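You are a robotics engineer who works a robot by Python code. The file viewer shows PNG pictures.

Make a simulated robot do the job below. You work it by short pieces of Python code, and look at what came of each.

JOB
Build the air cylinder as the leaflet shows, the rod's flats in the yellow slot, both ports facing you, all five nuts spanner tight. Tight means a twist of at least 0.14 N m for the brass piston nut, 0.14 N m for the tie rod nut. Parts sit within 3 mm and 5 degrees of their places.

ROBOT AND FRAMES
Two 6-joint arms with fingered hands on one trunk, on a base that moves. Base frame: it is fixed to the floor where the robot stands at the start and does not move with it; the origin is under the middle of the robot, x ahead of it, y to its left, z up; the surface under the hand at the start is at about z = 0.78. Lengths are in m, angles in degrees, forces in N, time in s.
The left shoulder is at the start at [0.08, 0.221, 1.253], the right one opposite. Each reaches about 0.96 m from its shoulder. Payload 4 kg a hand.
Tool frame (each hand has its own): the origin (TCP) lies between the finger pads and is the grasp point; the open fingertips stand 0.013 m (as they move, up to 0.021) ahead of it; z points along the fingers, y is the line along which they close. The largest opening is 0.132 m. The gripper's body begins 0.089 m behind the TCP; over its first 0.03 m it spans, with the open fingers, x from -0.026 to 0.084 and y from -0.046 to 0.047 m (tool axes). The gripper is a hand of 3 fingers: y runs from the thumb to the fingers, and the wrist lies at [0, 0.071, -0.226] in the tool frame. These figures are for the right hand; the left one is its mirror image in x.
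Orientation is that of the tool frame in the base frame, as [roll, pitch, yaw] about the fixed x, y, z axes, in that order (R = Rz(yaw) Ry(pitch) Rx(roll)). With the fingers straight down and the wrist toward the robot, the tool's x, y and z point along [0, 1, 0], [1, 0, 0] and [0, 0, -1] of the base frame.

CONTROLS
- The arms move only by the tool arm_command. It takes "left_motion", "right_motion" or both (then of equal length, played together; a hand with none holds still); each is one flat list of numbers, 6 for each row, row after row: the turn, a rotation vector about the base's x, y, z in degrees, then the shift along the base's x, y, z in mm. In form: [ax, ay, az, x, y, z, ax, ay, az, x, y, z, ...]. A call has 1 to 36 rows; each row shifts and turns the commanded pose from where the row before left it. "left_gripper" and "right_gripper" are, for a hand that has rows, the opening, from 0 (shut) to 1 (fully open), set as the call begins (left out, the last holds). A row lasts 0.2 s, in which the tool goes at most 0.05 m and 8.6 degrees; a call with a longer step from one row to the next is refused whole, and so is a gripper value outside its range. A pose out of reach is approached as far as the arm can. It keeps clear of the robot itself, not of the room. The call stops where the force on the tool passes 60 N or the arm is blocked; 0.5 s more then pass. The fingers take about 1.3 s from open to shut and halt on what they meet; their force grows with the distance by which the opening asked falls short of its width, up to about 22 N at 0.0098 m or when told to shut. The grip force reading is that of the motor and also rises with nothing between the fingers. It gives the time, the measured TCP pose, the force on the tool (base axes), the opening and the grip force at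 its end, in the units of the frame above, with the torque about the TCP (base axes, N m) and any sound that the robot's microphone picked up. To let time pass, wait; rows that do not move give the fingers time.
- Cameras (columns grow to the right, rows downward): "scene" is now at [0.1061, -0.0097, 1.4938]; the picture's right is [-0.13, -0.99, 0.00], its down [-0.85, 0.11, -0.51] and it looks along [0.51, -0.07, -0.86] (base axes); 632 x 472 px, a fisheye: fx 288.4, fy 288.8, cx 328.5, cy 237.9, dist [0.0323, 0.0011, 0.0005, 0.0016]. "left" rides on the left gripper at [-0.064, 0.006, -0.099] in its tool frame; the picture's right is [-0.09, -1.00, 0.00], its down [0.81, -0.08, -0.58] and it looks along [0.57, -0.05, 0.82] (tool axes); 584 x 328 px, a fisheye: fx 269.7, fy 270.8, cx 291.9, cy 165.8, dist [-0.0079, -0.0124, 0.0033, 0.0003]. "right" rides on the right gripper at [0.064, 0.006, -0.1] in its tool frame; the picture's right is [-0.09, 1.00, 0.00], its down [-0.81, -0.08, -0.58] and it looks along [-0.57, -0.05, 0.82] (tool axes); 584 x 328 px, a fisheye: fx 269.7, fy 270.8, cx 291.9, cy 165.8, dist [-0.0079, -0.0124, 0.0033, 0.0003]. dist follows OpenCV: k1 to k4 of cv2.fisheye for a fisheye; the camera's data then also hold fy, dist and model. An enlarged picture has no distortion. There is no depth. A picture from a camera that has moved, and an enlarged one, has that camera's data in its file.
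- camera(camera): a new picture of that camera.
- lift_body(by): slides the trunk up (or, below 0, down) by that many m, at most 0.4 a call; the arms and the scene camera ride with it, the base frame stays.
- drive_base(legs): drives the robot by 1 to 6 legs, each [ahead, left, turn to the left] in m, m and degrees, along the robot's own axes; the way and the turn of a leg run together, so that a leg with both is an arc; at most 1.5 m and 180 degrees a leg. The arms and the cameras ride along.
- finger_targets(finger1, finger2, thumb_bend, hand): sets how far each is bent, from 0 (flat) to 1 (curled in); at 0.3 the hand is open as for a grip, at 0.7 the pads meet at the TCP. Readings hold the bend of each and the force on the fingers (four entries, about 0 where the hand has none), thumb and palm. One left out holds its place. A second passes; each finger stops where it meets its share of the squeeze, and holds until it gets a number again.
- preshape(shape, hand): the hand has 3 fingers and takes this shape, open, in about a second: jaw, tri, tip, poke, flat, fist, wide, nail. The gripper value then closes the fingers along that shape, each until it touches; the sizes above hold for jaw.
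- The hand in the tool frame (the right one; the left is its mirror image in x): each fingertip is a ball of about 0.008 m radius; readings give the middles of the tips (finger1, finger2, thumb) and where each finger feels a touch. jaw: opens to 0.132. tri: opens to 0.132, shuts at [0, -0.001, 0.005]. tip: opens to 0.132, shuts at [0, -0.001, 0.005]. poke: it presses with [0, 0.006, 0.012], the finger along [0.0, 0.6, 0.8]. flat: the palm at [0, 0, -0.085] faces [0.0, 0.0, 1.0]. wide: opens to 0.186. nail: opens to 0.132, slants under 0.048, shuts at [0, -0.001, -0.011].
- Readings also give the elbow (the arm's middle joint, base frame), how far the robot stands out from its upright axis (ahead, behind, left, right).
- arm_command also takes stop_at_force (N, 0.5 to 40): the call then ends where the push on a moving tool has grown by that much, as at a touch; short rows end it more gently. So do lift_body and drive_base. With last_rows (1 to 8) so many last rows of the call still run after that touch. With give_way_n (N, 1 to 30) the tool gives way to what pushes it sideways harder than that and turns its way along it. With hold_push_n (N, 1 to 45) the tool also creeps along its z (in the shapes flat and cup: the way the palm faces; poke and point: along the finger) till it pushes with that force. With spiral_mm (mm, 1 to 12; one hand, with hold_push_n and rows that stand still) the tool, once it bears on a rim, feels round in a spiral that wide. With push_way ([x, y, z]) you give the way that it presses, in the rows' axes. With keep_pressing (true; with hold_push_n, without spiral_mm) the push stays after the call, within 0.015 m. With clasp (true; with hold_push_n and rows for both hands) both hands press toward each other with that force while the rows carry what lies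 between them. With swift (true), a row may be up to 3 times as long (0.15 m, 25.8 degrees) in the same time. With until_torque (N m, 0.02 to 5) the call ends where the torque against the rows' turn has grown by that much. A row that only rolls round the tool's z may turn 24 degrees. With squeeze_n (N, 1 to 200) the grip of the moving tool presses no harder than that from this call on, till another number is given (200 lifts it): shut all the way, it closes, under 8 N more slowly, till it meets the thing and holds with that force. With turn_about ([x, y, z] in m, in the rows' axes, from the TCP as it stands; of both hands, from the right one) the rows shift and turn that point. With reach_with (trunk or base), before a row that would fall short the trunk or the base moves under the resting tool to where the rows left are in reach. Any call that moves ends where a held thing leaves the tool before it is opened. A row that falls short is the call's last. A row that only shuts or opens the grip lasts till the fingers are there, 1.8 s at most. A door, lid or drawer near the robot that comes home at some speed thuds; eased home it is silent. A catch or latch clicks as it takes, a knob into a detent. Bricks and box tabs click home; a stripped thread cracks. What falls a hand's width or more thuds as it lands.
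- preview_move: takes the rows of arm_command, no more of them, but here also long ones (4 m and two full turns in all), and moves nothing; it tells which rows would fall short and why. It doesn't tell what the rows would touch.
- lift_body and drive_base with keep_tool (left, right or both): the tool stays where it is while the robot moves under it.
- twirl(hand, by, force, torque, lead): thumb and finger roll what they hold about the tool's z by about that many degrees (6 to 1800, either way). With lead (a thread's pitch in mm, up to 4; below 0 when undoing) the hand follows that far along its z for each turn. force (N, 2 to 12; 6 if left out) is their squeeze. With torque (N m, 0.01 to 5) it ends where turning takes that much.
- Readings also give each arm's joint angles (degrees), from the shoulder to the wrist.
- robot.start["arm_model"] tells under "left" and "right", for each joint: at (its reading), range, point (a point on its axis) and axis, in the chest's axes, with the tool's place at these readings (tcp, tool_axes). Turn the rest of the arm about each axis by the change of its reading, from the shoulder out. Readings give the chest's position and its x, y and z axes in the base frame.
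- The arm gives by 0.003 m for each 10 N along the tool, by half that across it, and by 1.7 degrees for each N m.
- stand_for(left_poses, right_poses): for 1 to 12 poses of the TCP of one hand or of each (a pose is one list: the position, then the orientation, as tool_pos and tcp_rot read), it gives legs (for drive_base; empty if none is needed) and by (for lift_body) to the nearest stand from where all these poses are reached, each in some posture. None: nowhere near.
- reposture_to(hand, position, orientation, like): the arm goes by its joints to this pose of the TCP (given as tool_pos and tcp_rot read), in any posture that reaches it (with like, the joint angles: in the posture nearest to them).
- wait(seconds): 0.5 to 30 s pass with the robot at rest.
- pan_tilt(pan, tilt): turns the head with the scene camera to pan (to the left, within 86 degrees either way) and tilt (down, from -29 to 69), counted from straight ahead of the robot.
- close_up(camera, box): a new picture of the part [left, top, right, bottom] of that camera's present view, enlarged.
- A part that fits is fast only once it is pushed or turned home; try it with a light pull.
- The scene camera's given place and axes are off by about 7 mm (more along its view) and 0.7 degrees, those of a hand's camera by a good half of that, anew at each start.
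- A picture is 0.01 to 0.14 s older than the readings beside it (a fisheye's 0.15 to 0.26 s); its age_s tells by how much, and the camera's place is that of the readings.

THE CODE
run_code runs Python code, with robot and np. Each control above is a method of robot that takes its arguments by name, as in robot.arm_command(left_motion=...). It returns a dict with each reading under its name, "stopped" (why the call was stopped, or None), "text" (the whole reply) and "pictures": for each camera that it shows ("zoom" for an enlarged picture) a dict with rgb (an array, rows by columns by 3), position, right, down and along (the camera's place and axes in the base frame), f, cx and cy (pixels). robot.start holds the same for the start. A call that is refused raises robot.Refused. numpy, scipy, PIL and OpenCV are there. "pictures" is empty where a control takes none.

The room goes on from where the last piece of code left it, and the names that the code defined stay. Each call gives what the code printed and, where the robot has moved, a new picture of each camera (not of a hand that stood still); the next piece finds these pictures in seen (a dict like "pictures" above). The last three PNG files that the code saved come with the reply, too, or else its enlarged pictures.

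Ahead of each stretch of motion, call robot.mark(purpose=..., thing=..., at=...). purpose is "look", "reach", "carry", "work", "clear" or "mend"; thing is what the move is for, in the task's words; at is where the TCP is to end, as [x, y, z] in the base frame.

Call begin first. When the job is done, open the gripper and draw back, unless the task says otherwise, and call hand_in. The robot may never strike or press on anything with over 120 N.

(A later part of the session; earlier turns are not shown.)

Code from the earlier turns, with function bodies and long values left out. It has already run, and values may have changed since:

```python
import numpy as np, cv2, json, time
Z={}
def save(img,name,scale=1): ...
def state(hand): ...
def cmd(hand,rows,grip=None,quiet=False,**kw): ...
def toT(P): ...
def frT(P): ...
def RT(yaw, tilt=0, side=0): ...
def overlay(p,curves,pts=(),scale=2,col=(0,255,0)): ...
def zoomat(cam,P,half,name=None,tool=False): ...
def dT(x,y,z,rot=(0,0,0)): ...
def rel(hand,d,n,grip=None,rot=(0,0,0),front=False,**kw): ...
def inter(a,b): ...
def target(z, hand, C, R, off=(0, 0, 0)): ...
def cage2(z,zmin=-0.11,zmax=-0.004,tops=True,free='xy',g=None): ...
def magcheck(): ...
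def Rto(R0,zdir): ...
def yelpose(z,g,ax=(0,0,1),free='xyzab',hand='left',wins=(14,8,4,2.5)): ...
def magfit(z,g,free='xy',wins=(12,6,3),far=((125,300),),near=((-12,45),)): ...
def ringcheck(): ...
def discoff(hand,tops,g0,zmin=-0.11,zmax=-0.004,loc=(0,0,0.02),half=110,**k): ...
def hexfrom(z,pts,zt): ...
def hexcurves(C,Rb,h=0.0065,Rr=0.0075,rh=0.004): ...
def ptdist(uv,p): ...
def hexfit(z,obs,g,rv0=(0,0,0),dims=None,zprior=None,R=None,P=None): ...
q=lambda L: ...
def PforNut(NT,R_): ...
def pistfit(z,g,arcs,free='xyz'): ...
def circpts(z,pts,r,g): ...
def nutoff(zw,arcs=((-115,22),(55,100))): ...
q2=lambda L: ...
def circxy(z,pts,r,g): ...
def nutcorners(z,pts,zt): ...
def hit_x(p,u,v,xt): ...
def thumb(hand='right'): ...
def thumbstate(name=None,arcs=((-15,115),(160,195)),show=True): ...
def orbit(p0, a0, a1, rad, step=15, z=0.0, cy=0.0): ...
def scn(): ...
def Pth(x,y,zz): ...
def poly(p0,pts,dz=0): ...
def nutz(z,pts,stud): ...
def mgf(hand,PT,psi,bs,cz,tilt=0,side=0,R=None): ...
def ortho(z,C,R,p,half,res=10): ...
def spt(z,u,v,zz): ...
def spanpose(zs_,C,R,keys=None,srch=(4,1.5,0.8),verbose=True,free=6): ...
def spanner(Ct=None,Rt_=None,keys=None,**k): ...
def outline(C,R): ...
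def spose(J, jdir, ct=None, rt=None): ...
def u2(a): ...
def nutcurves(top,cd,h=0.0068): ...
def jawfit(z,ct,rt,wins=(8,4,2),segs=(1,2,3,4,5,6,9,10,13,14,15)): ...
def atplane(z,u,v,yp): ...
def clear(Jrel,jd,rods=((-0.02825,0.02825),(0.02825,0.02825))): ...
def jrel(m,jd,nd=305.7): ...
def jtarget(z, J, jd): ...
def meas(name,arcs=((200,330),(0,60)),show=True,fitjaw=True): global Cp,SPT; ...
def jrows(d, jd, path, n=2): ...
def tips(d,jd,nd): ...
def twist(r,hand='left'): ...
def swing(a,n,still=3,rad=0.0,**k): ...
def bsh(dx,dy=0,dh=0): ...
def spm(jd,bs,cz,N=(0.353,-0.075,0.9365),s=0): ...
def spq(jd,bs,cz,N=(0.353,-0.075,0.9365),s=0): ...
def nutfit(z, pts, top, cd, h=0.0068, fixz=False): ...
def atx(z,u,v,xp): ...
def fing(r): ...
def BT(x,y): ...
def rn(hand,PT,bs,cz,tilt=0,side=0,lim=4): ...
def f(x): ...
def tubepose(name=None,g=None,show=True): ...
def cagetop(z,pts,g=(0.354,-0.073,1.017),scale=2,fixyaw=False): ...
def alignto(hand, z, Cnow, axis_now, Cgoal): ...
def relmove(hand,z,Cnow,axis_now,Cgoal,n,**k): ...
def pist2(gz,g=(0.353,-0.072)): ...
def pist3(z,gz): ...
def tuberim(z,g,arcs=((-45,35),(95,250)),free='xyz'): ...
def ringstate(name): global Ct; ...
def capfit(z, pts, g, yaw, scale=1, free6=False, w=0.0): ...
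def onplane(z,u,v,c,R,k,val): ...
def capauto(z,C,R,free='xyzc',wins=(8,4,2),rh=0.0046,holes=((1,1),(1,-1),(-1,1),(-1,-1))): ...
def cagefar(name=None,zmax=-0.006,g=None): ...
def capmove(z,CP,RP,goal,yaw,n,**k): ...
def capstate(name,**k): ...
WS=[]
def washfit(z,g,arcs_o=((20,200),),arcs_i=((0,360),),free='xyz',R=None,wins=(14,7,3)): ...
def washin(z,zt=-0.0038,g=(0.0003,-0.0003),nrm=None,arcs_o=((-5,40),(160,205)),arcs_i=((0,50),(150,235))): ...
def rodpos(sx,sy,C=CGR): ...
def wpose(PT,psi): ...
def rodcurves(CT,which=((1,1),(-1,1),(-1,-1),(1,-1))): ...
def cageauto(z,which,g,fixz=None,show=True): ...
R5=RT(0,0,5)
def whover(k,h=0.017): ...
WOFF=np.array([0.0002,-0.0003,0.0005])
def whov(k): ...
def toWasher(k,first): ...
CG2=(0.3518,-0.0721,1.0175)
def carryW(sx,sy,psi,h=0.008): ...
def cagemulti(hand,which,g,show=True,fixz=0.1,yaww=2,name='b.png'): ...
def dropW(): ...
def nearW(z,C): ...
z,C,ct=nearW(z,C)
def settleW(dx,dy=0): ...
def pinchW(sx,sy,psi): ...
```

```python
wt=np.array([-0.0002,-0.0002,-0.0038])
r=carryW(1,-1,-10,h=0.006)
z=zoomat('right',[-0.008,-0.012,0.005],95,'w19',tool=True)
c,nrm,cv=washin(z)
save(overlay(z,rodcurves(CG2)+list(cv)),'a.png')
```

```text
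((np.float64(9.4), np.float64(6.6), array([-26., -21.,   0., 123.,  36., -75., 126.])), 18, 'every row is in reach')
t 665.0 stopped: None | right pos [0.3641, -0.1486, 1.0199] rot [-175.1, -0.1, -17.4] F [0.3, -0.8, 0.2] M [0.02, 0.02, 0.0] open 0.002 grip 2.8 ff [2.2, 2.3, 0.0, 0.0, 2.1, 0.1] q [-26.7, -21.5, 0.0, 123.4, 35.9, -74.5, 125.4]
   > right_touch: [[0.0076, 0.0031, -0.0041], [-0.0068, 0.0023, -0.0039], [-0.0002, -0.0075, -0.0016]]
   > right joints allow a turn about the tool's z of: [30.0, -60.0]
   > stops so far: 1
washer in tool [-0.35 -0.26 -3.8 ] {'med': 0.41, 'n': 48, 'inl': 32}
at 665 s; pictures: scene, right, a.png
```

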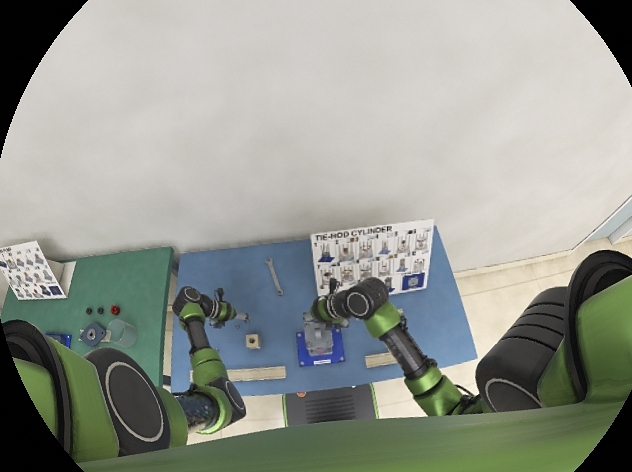

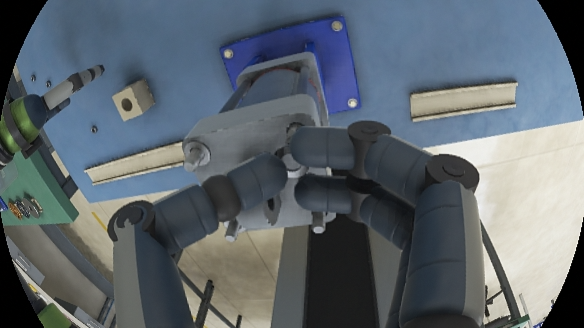

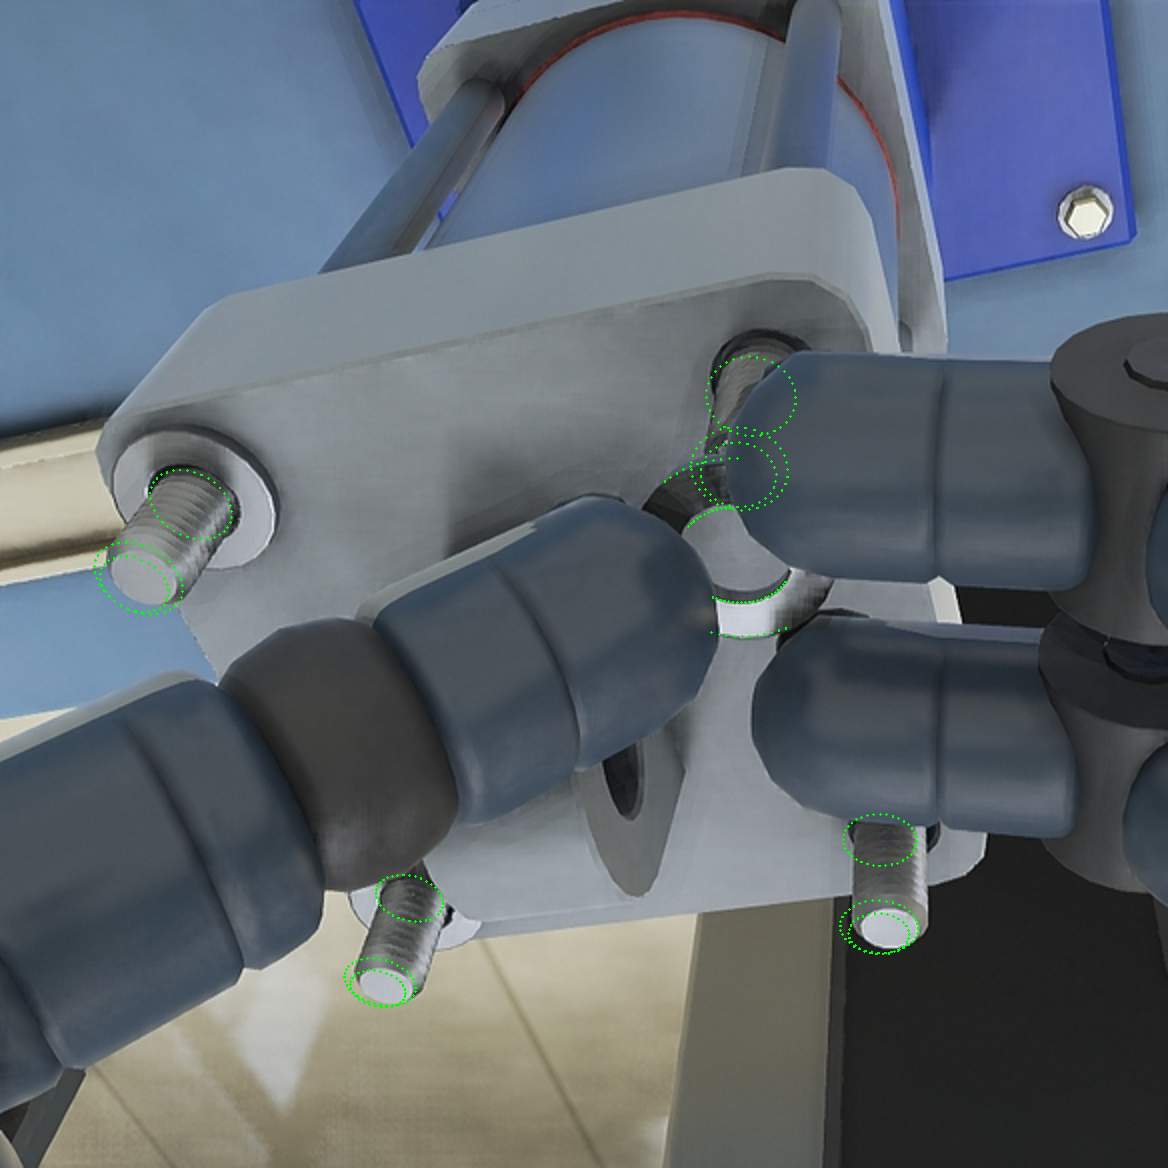

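```python
g=cagemulti('right',[(1,1),(-1,1),(-1,-1)],(0.3522,-0.0728,1.0172))
P,R=z['tool']; W=P+R@c
print(toT(frT(rodpos(1,-1,g))-W)*1000)
```

```text
(1, 1) [ 0.3805 -0.045   1.0172] 2.97 {'rms': 0.25, 'n': 90, 'inl': 89}
(-1, 1) [ 0.3237 -0.0446  1.0172] 2.98 {'rms': 0.24, 'n': 90, 'inl': 89}
(-1, -1) [ 0.3236 -0.1014  1.0172] 2.98 {'rms': 0.23, 'n': 90, 'inl': 90}
cage [ 0.3523 -0.0734  1.0176] yaw -0.27 res 0.51
[ 3.3351 -1.519  -7.5419]
at 665 s; pictures: b.png
```

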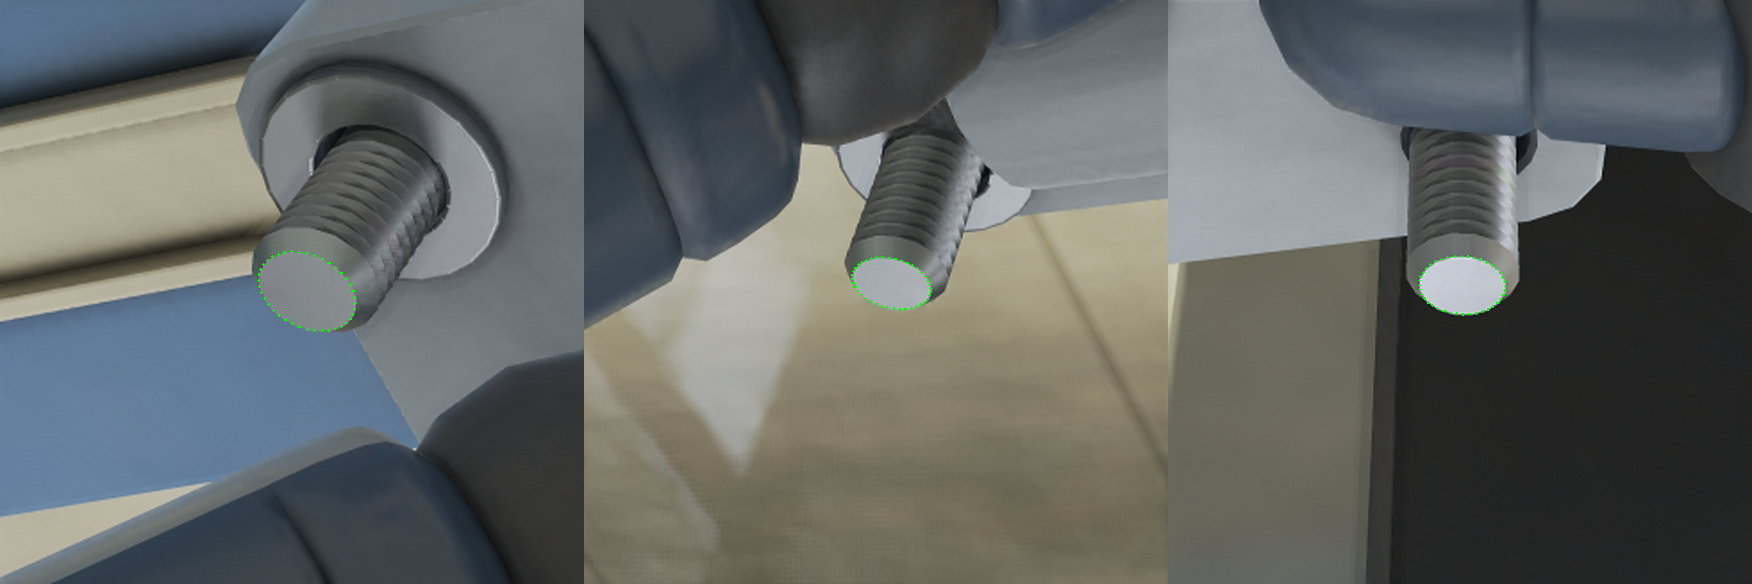

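```python
def stepW(d,sx,sy,which,g):
    r=rel('right',frT(np.array(d)/1000),4,front=True)
    g=cagemulti('right',which,g)
    z=zoomat('right',[0.002,0,0.002],30,'w21',tool=True)
    c,nrm,cv=washin(z)
    P,R=z['tool']; W=P+R@c
    o=toT(frT(rodpos(sx,sy,g))-W)*1000; print('offset',o)
    save(overlay(z,rodcurves(g)+list(cv)),'a.png'); return g,o
g,o=stepW([3.2,-1.5,-3.7],1,-1,[(1,1),(-1,1),(-1,-1)],g)
```

```text
t 666.0 stopped: None | right pos [0.3681, -0.1509, 1.0164] rot [-175.1, 0.0, -17.4] F [1.1, -0.5, -0.2] M [0.05, -0.01, 0.0] open 0.002 grip 2.8 ff [2.2, 2.3, 0.0, 0.1, 2.1, 0.0] q [-26.0, -21.2, 0.0, 122.6, 36.3, -74.5, 124.6]
   > right_touch: [[0.0069, 0.0029, -0.0039], [-0.0064, 0.0037, -0.0046], [-0.0003, -0.0066, -0.002]]
   > right joints allow a turn about the tool's z of: [30.0, -60.0]
   > stops so far: 1
(1, 1) [ 0.3824 -0.0445  1.0176] 2.93 {'rms': 0.23, 'n': 90, 'inl': 86}
(-1, 1) [ 0.3264 -0.0441  1.0176] 2.93 {'rms': 0.23, 'n': 90, 'inl': 90}
(-1, -1) [ 0.3261 -0.1     1.0176] 2.94 {'rms': 0.23, 'n': 90, 'inl': 90}
cage [ 0.3533 -0.0717  1.0165] yaw -0.39 res 0.14
washer in tool [-0.21 -0.96 -3.74] {'med': 0.98, 'n': 27, 'inl': 14}
offset [ 0.2362 -0.4912 -3.8509]
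at 666 s; pictures: scene, right, b.png, a.png
```

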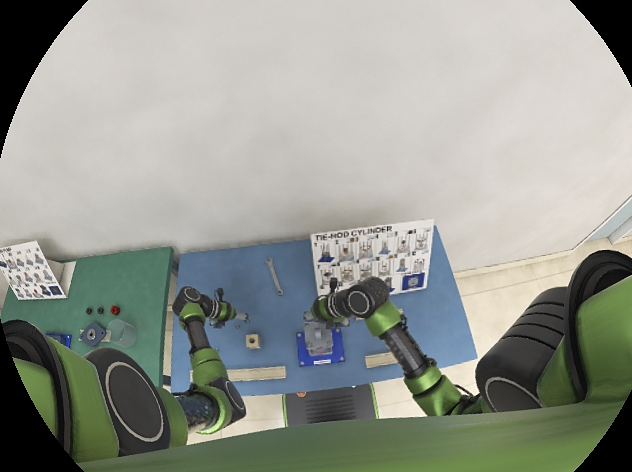

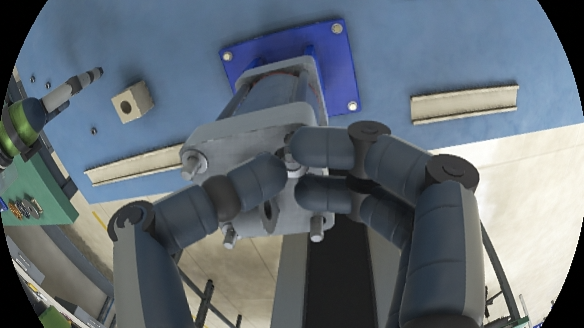

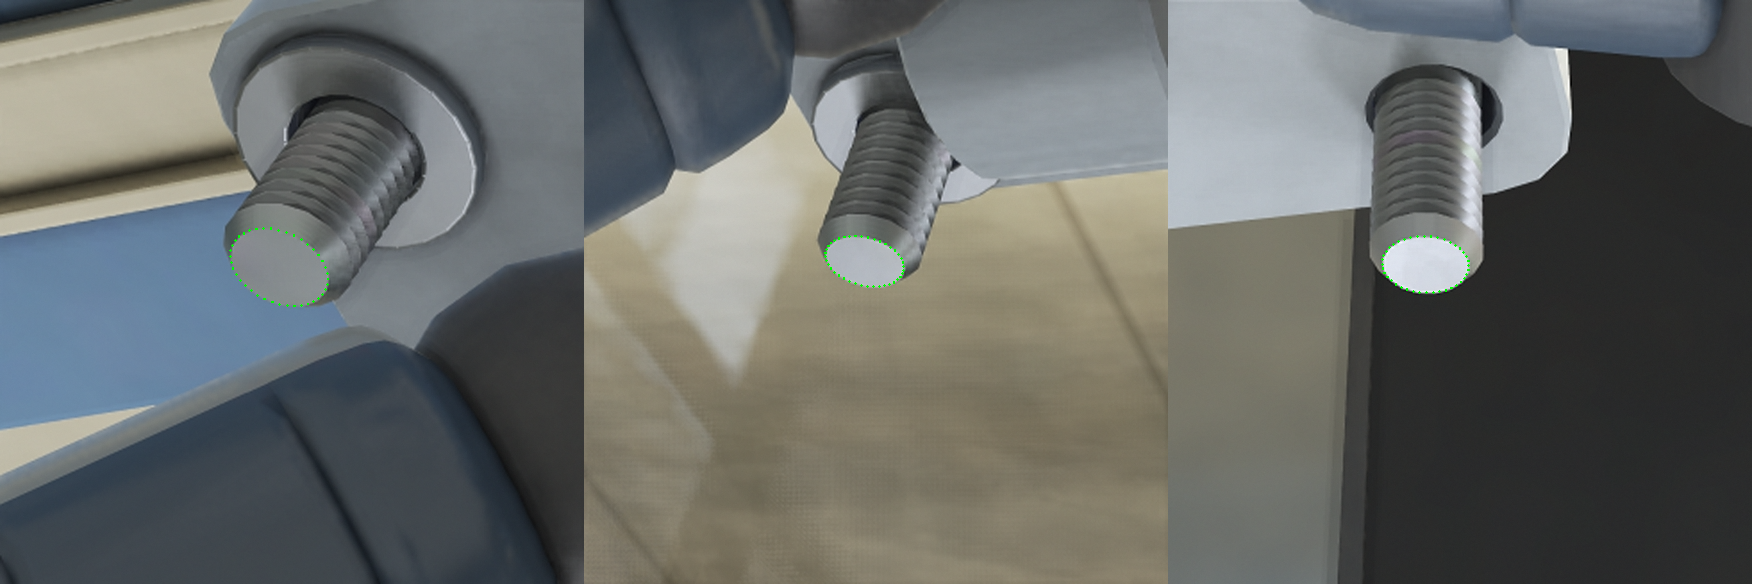

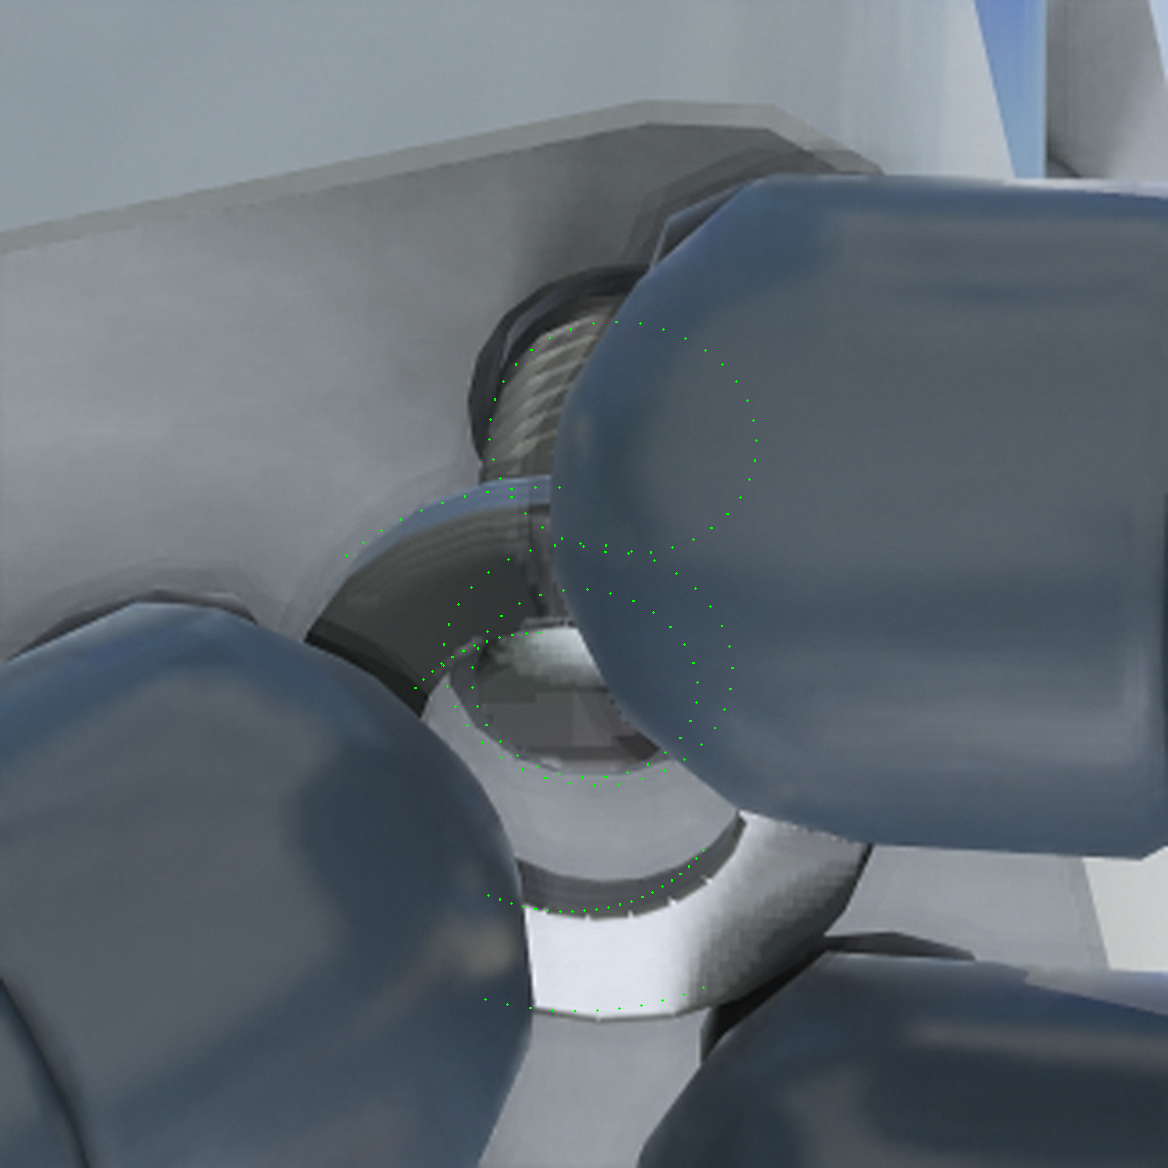

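```python
rows=dT(0.4,0.0,-0.8)+dT(0,0,-1.0)*3+dT(0,0,-0.8)
r=cmd('right',rows,stop_at_force=2.0)
z=zoomat('right',[0,0,-0.003],25,'w22',tool=True)
save(z['rgb'],'a.png',1)
```

```text
t 667.2 stopped: None | right pos [0.3668, -0.1508, 1.0124] rot [-175.1, -0.1, -17.4] F [-0.3, -0.1, 0.6] M [-0.01, -0.03, 0.0] open 0.002 grip 3.1 ff [2.0, 2.7, 0.0, 0.0, 2.3, 0.1] q [-26.1, -21.2, 0.0, 122.0, 36.4, -73.9, 124.2]
   > right_touch: [[0.0069, 0.003, -0.0044], [-0.0068, 0.0028, -0.0043], [0.0005, -0.0076, -0.0028]]
   > right joints allow a turn about the tool's z of: [30.0, -60.0]
   > stops so far: 1
at 667 s; pictures: scene, right, a.png
```

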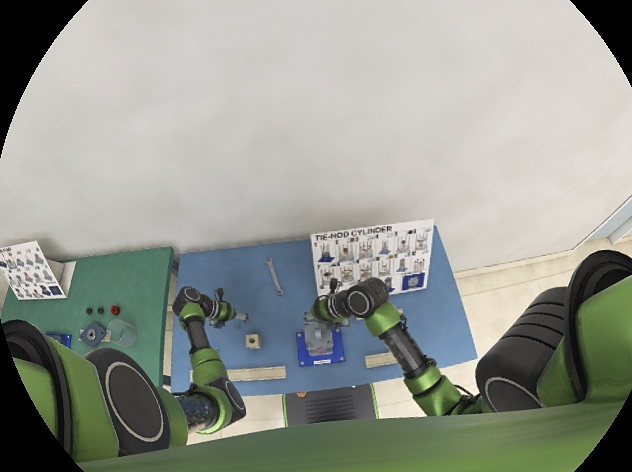

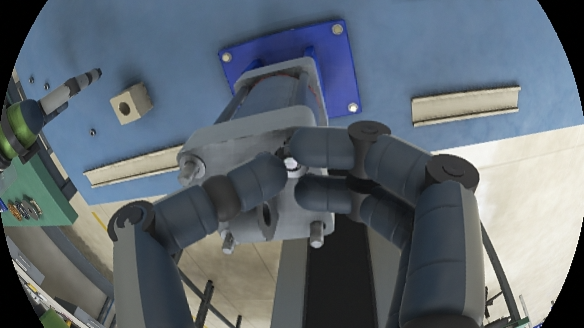

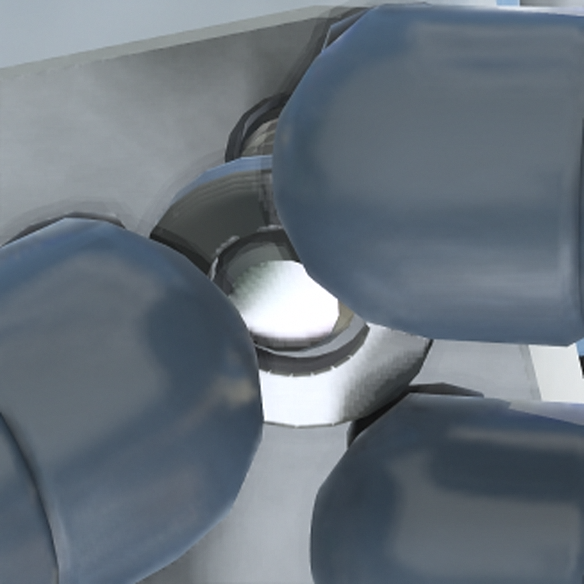

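```python
r=dropW()
P0,R0=state('right')
r=toWasher(3,[(P0+frT([0.003,-0.01,0.02]),None),(frT([0.42,-0.26,1.04]),RT(-4,0,5))])
z=zoomat('right',[0,0,0.012],45,'w23',tool=True)
C,Rb,cv=washfit(z,np.array([WS[3][0],WS[3][1],0.789]))
save(overlay(z,cv),'a.png')
```

```text
t 669.6 stopped: None | right pos [0.3654, -0.1513, 1.0289] rot [-175.1, -0.1, -17.4] F [0.1, 0.0, 0.0] M [-0.03, 0.0, -0.02] open 0.0135 grip 0.1 ff [0.0, 0.0, 0.1, 0.1, 0.0, 0.0] q [-26.0, -21.1, 0.0, 124.7, 36.0, -76.3, 126.0]
   > right joints allow a turn about the tool's z of: [30.0, -60.0]
   > stops so far: 1
((np.float64(8.1), np.float64(9.7), array([ 29.,  -0.,   0.,  67.,  38., -92.,  54.])), 12, 'every row is in reach')
t 672.6 stopped: None | right pos [0.3893, -0.421, 0.8061] rot [-175.2, 0.3, -7.5] F [-0.2, -0.5, 0.2] M [-0.04, -0.01, -0.03] open 0.0135 grip 0.0 ff [0.0, 0.0, 0.1, 0.0, 0.1, 0.1] q [28.5, -1.0, 0.0, 68.2, 38.3, -92.1, 54.4]
   > right joints allow a turn about the tool's z of: [100.0, -240.0]
   > stops so far: 1
washer [ 0.4414 -0.3667  0.789 ] in tool [ 2.8  2.9 16.6] normal in tool [-0.006 -0.083 -0.997] {'med': 0.6, 'n': 116, 'inl': 74}
at 673 s; pictures: scene, right, b.png, a.png
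```

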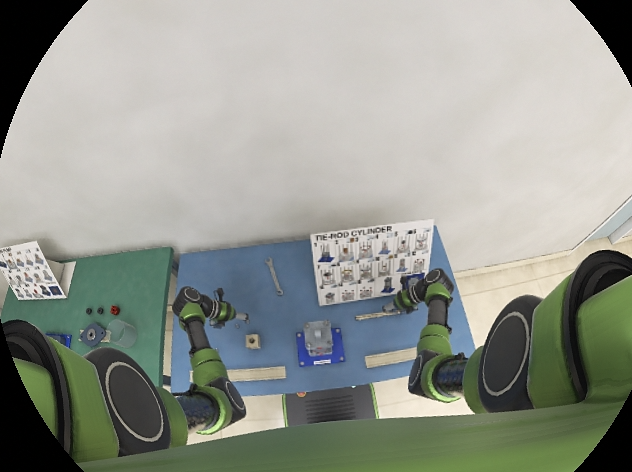

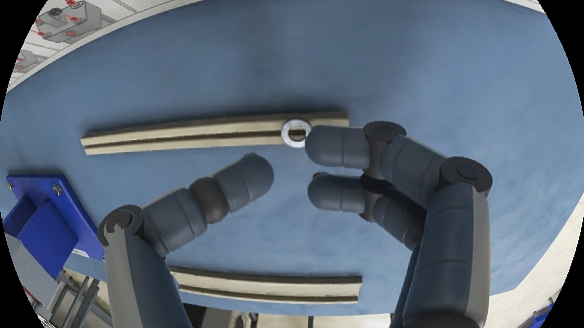

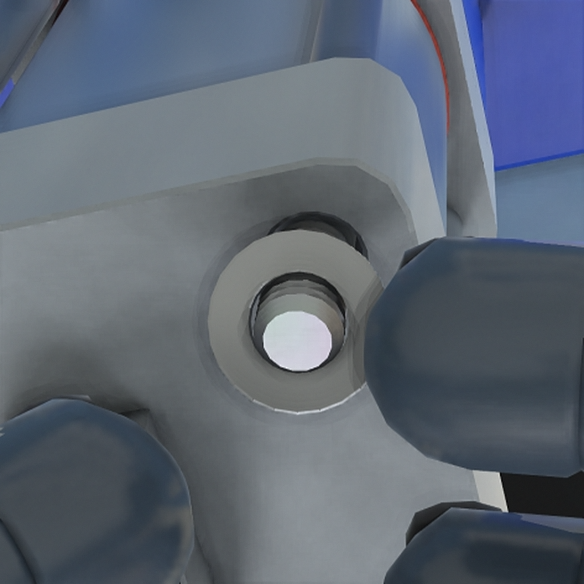

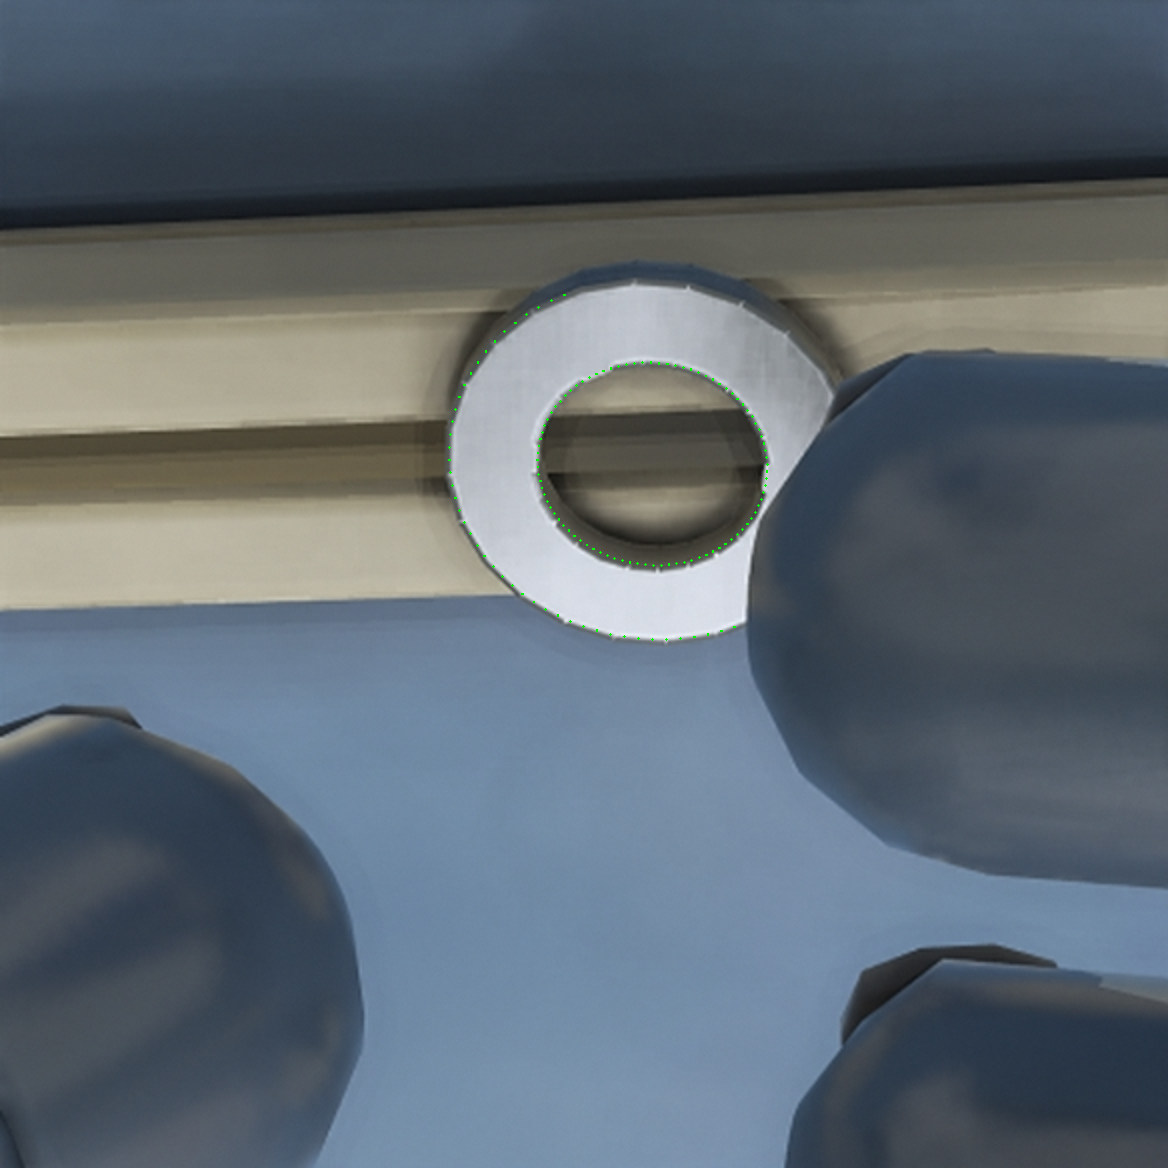

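```python
zs=zoomat('scene',frT([0.353,-0.072,1.01]),26,'s9'); save(zs['rgb'],'c.png',2)
```

```text
at 673 s; pictures: c.png
```

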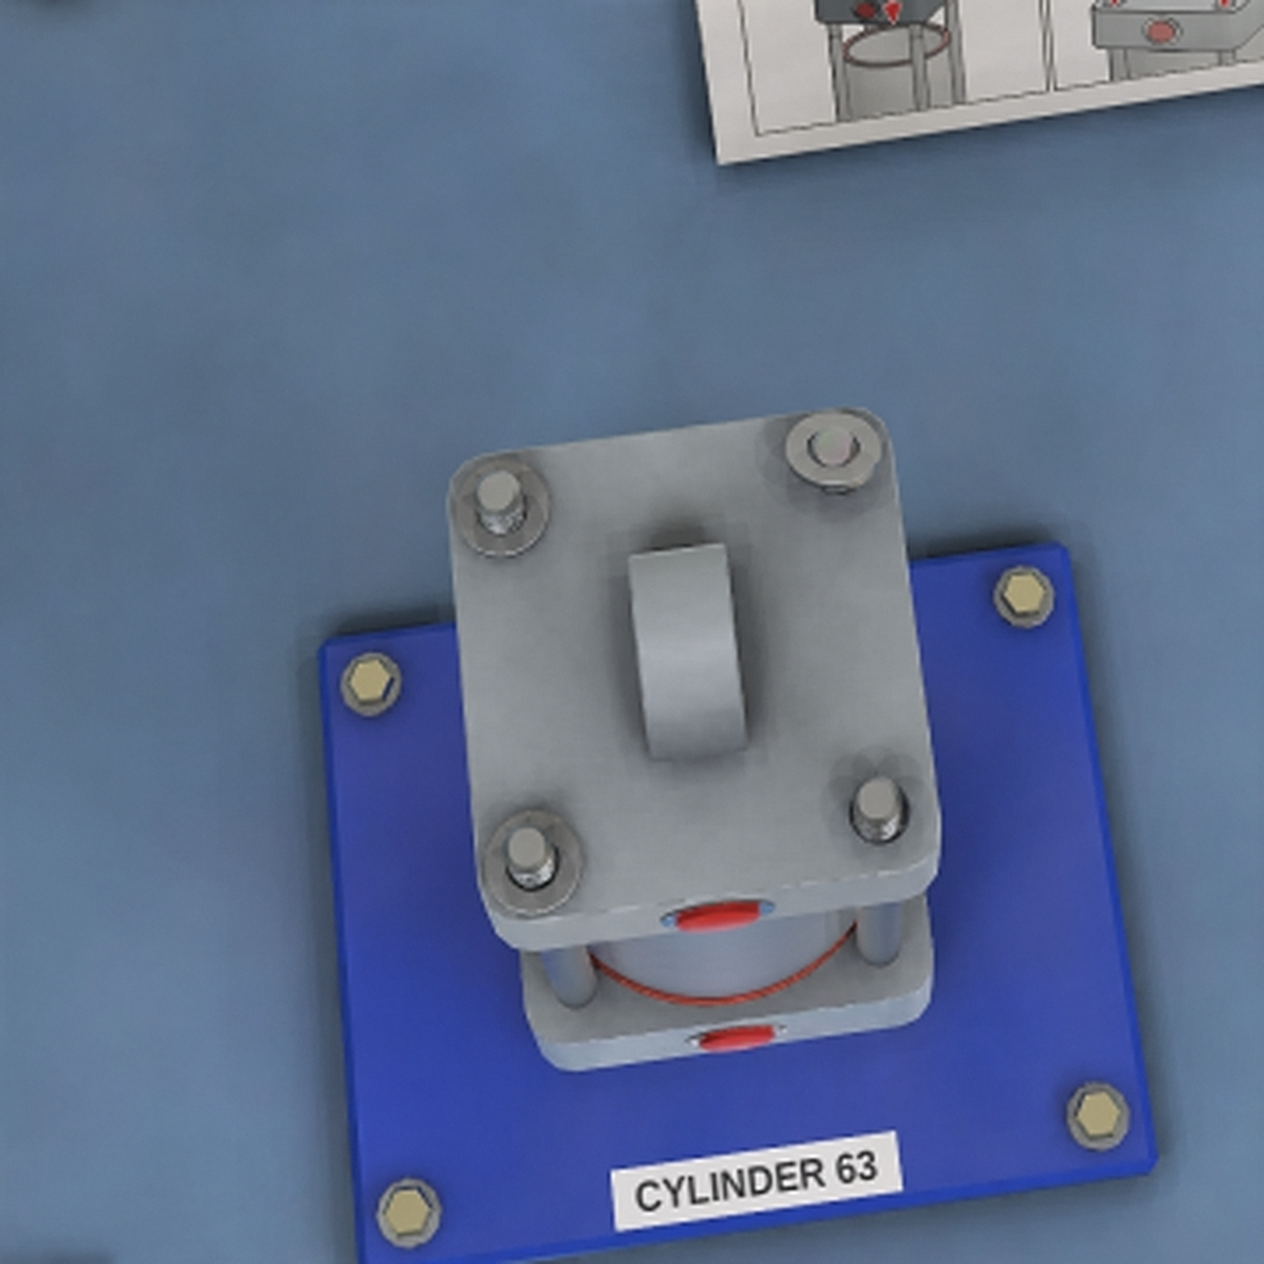

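```python
def nearW(z,C):
    Pg=target(z,'right',C,R5,WOFF+[0,0,0.0005])
    r=rel('right',Pg-state('right')[0],6,grip=0.065,front=True)
    z=zoomat('right',[0,0,0.0],35,'w15',tool=True)
    C,Rb,cv=washfit(z,C,arcs_o=((10,60),(150,205)),arcs_i=((0,235),))
    save(overlay(z,cv),'b.png'); P,R=z['tool']; return z,C,R.T@(C-P)
z,C,ct=nearW(Z['w23'],C)
if abs(ct[0])<0.003 and abs(ct[1])<0.002:
    r,ct=settleW(float(ct[0]*1000*0.85),float(-(ct[1]*1000+0.2)*0.8))
```

```text
t 674.2 stopped: None | right pos [0.3926, -0.4236, 0.789] rot [-175.2, 0.2, -7.5] F [-0.3, -0.1, 0.0] M [-0.01, -0.01, 0.02] open 0.0081 grip 0.0 ff [0.0, 0.1, 0.0, 0.0, 0.0, 0.0] q [28.7, 1.1, 0.0, 62.6, 38.2, -89.3, 52.1]
   > right joints allow a turn about the tool's z of: [100.0, -240.0]
   > stops so far: 1
washer [ 0.4412 -0.3656  0.7894] in tool [ 0.4 -0.7  1.5] normal in tool [-0.007 -0.083 -0.997] {'med': 1.17, 'n': 37, 'inl': 16}
t 675.8 stopped: None | right pos [0.3912, -0.4222, 0.7847] rot [-175.1, 0.1, -7.6] F [0.7, 0.8, 3.1] M [0.02, -0.01, -0.02] open 0.0087 grip 0.0 ff [0.6, 0.3, 0.1, 0.1, 3.2, 0.1] q [28.7, 1.5, 0.0, 61.3, 38.3, -88.7, 51.5]
   > left_mean force: [-0.1, 0.17, -0.03]
   > right_mean force: [0.3, 0.35, 1.91]
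   > right_touch: [[0.0073, 0.0108, -0.0027], -, [0.0024, -0.011, -0.0024]]
   > right joints allow a turn about the tool's z of: [100.0, -240.0]
   > stops so far: 1
washer [ 0.4397 -0.3662  0.7887] in tool [-0.5 -0.9 -2.9] normal in tool [-0.004 -0.085 -0.996] {'med': 0.34, 'n': 72, 'inl': 64}
at 676 s; pictures: scene, right, b.png, a.png
```

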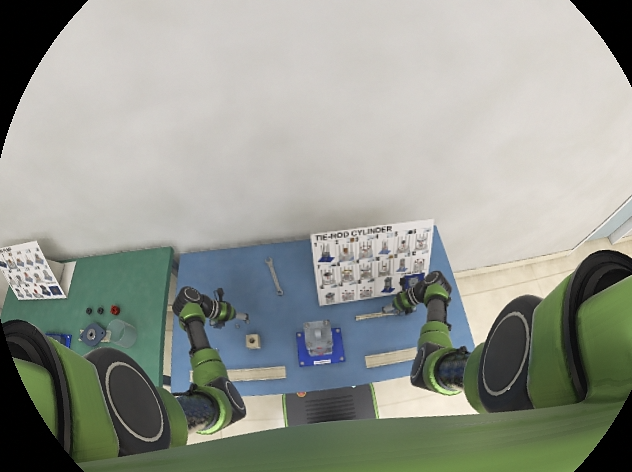

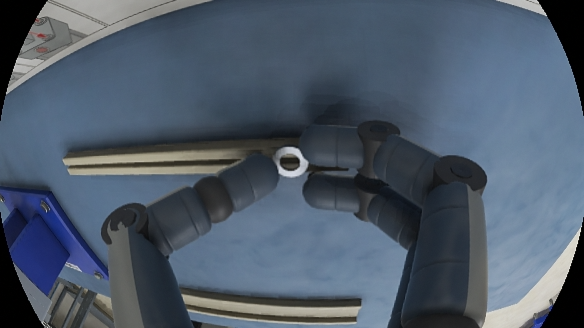

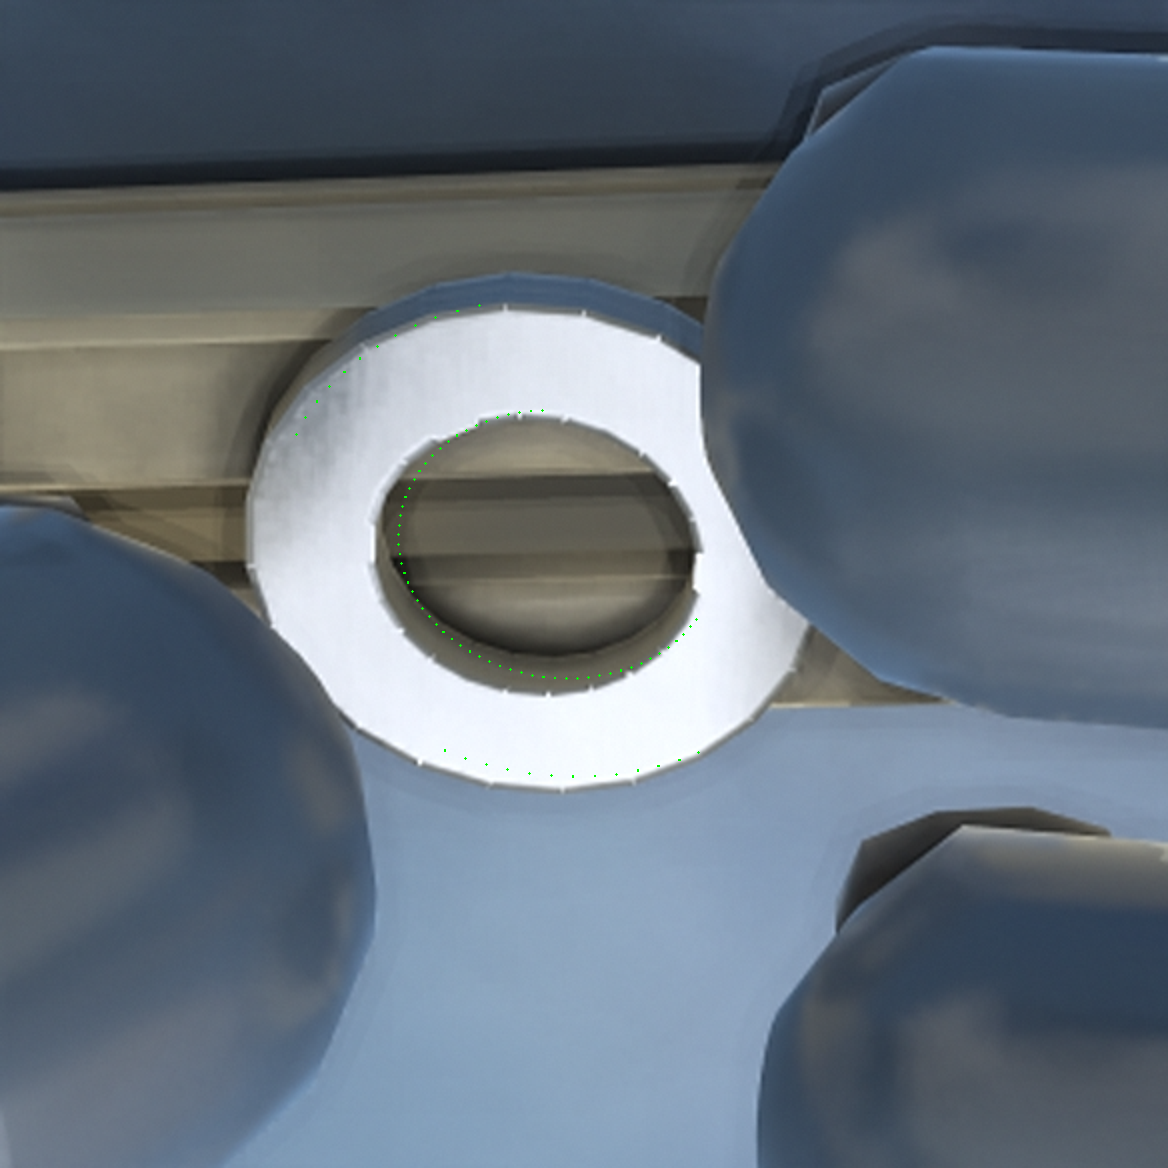

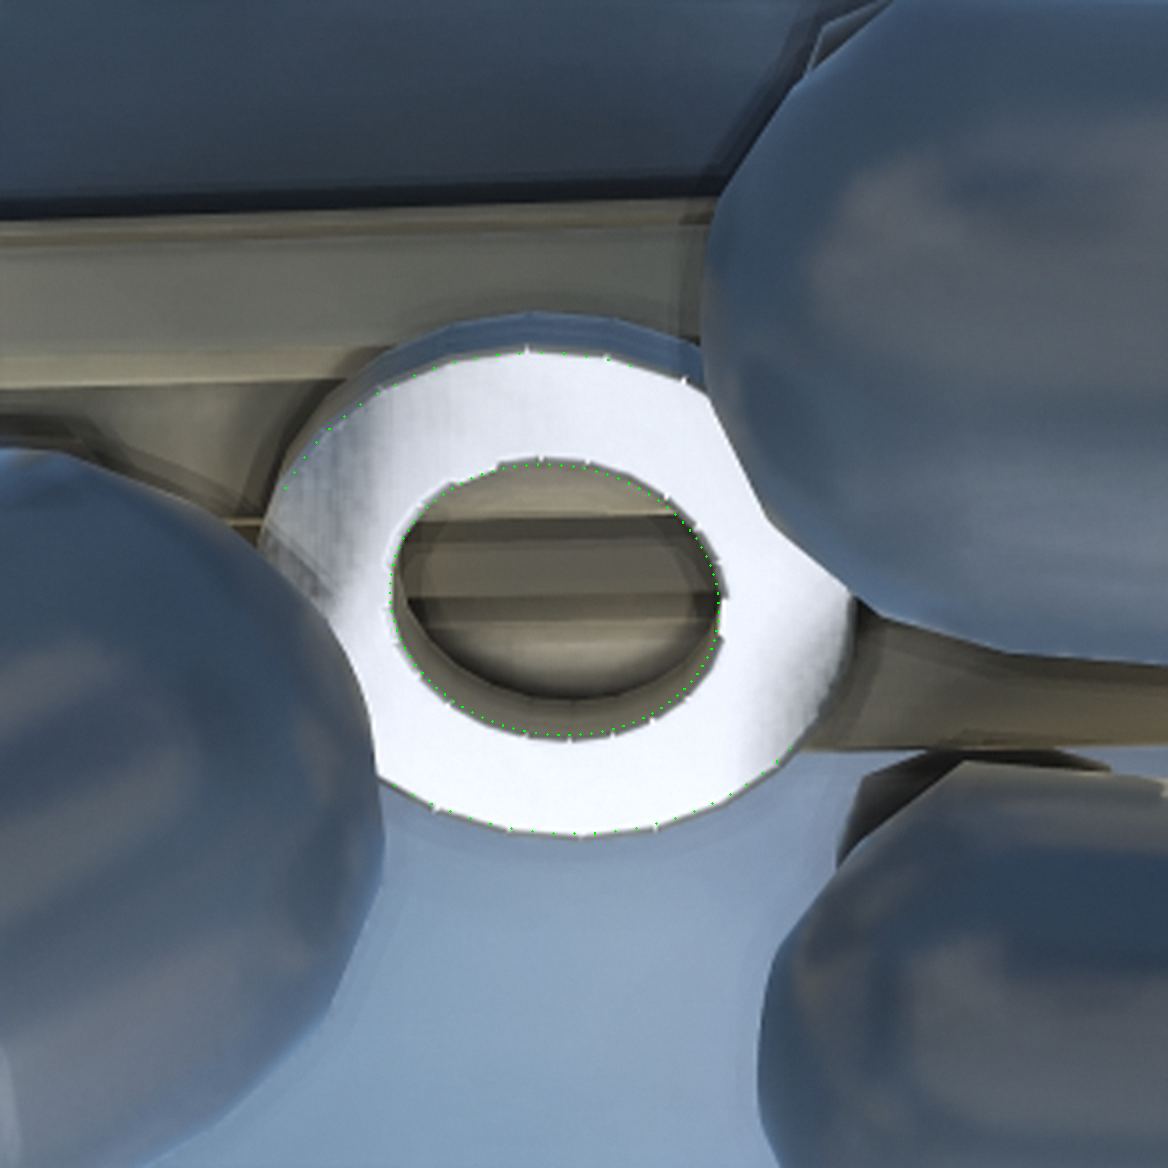

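```python
c=pinchW(-1,-1,10)
```

```text
t 677.2 stopped: None | right pos [0.3912, -0.4219, 0.7849] rot [-175.1, 0.3, -7.5] F [0.5, 1.1, 2.6] M [-0.02, 0.03, 0.02] open 0.0014 grip 3.2 ff [2.7, 3.9, 0.0, 0.0, 4.6, 0.0] q [28.6, 1.4, 0.0, 61.5, 38.3, -88.7, 51.6]
   > left_mean force: [0.11, -0.22, 0.07]
   > right_mean force: [0.01, 0.36, 2.91]
   > right_touch: [[0.0066, 0.0029, -0.0038], [-0.007, 0.0024, -0.0027], [0.0007, -0.0071, -0.0029]]
   > right joints allow a turn about the tool's z of: [100.0, -240.0]
   > stops so far: 1
t 678.9 stopped: None | right pos [0.3917, -0.422, 0.8051] rot [-175.1, 0.4, -7.4] F [0.4, -0.4, 0.5] M [-0.02, 0.0, -0.01] open 0.0014 grip 2.6 ff [2.9, 3.4, 0.1, 0.0, 2.9, 0.1] q [28.6, -0.5, 0.0, 67.3, 38.3, -91.8, 54.1]
   > right_touch: [[0.0074, 0.0031, -0.0039], [-0.0075, 0.002, -0.0033], [0.0, -0.0068, -0.0018]]
   > right joints allow a turn about the tool's z of: [100.0, -240.0]
   > stops so far: 1
washer in tool [ 0.13  0.04 -3.83] {'med': 0.21, 'n': 31, 'inl': 23}
at 679 s; pictures: scene, right, a.png
```

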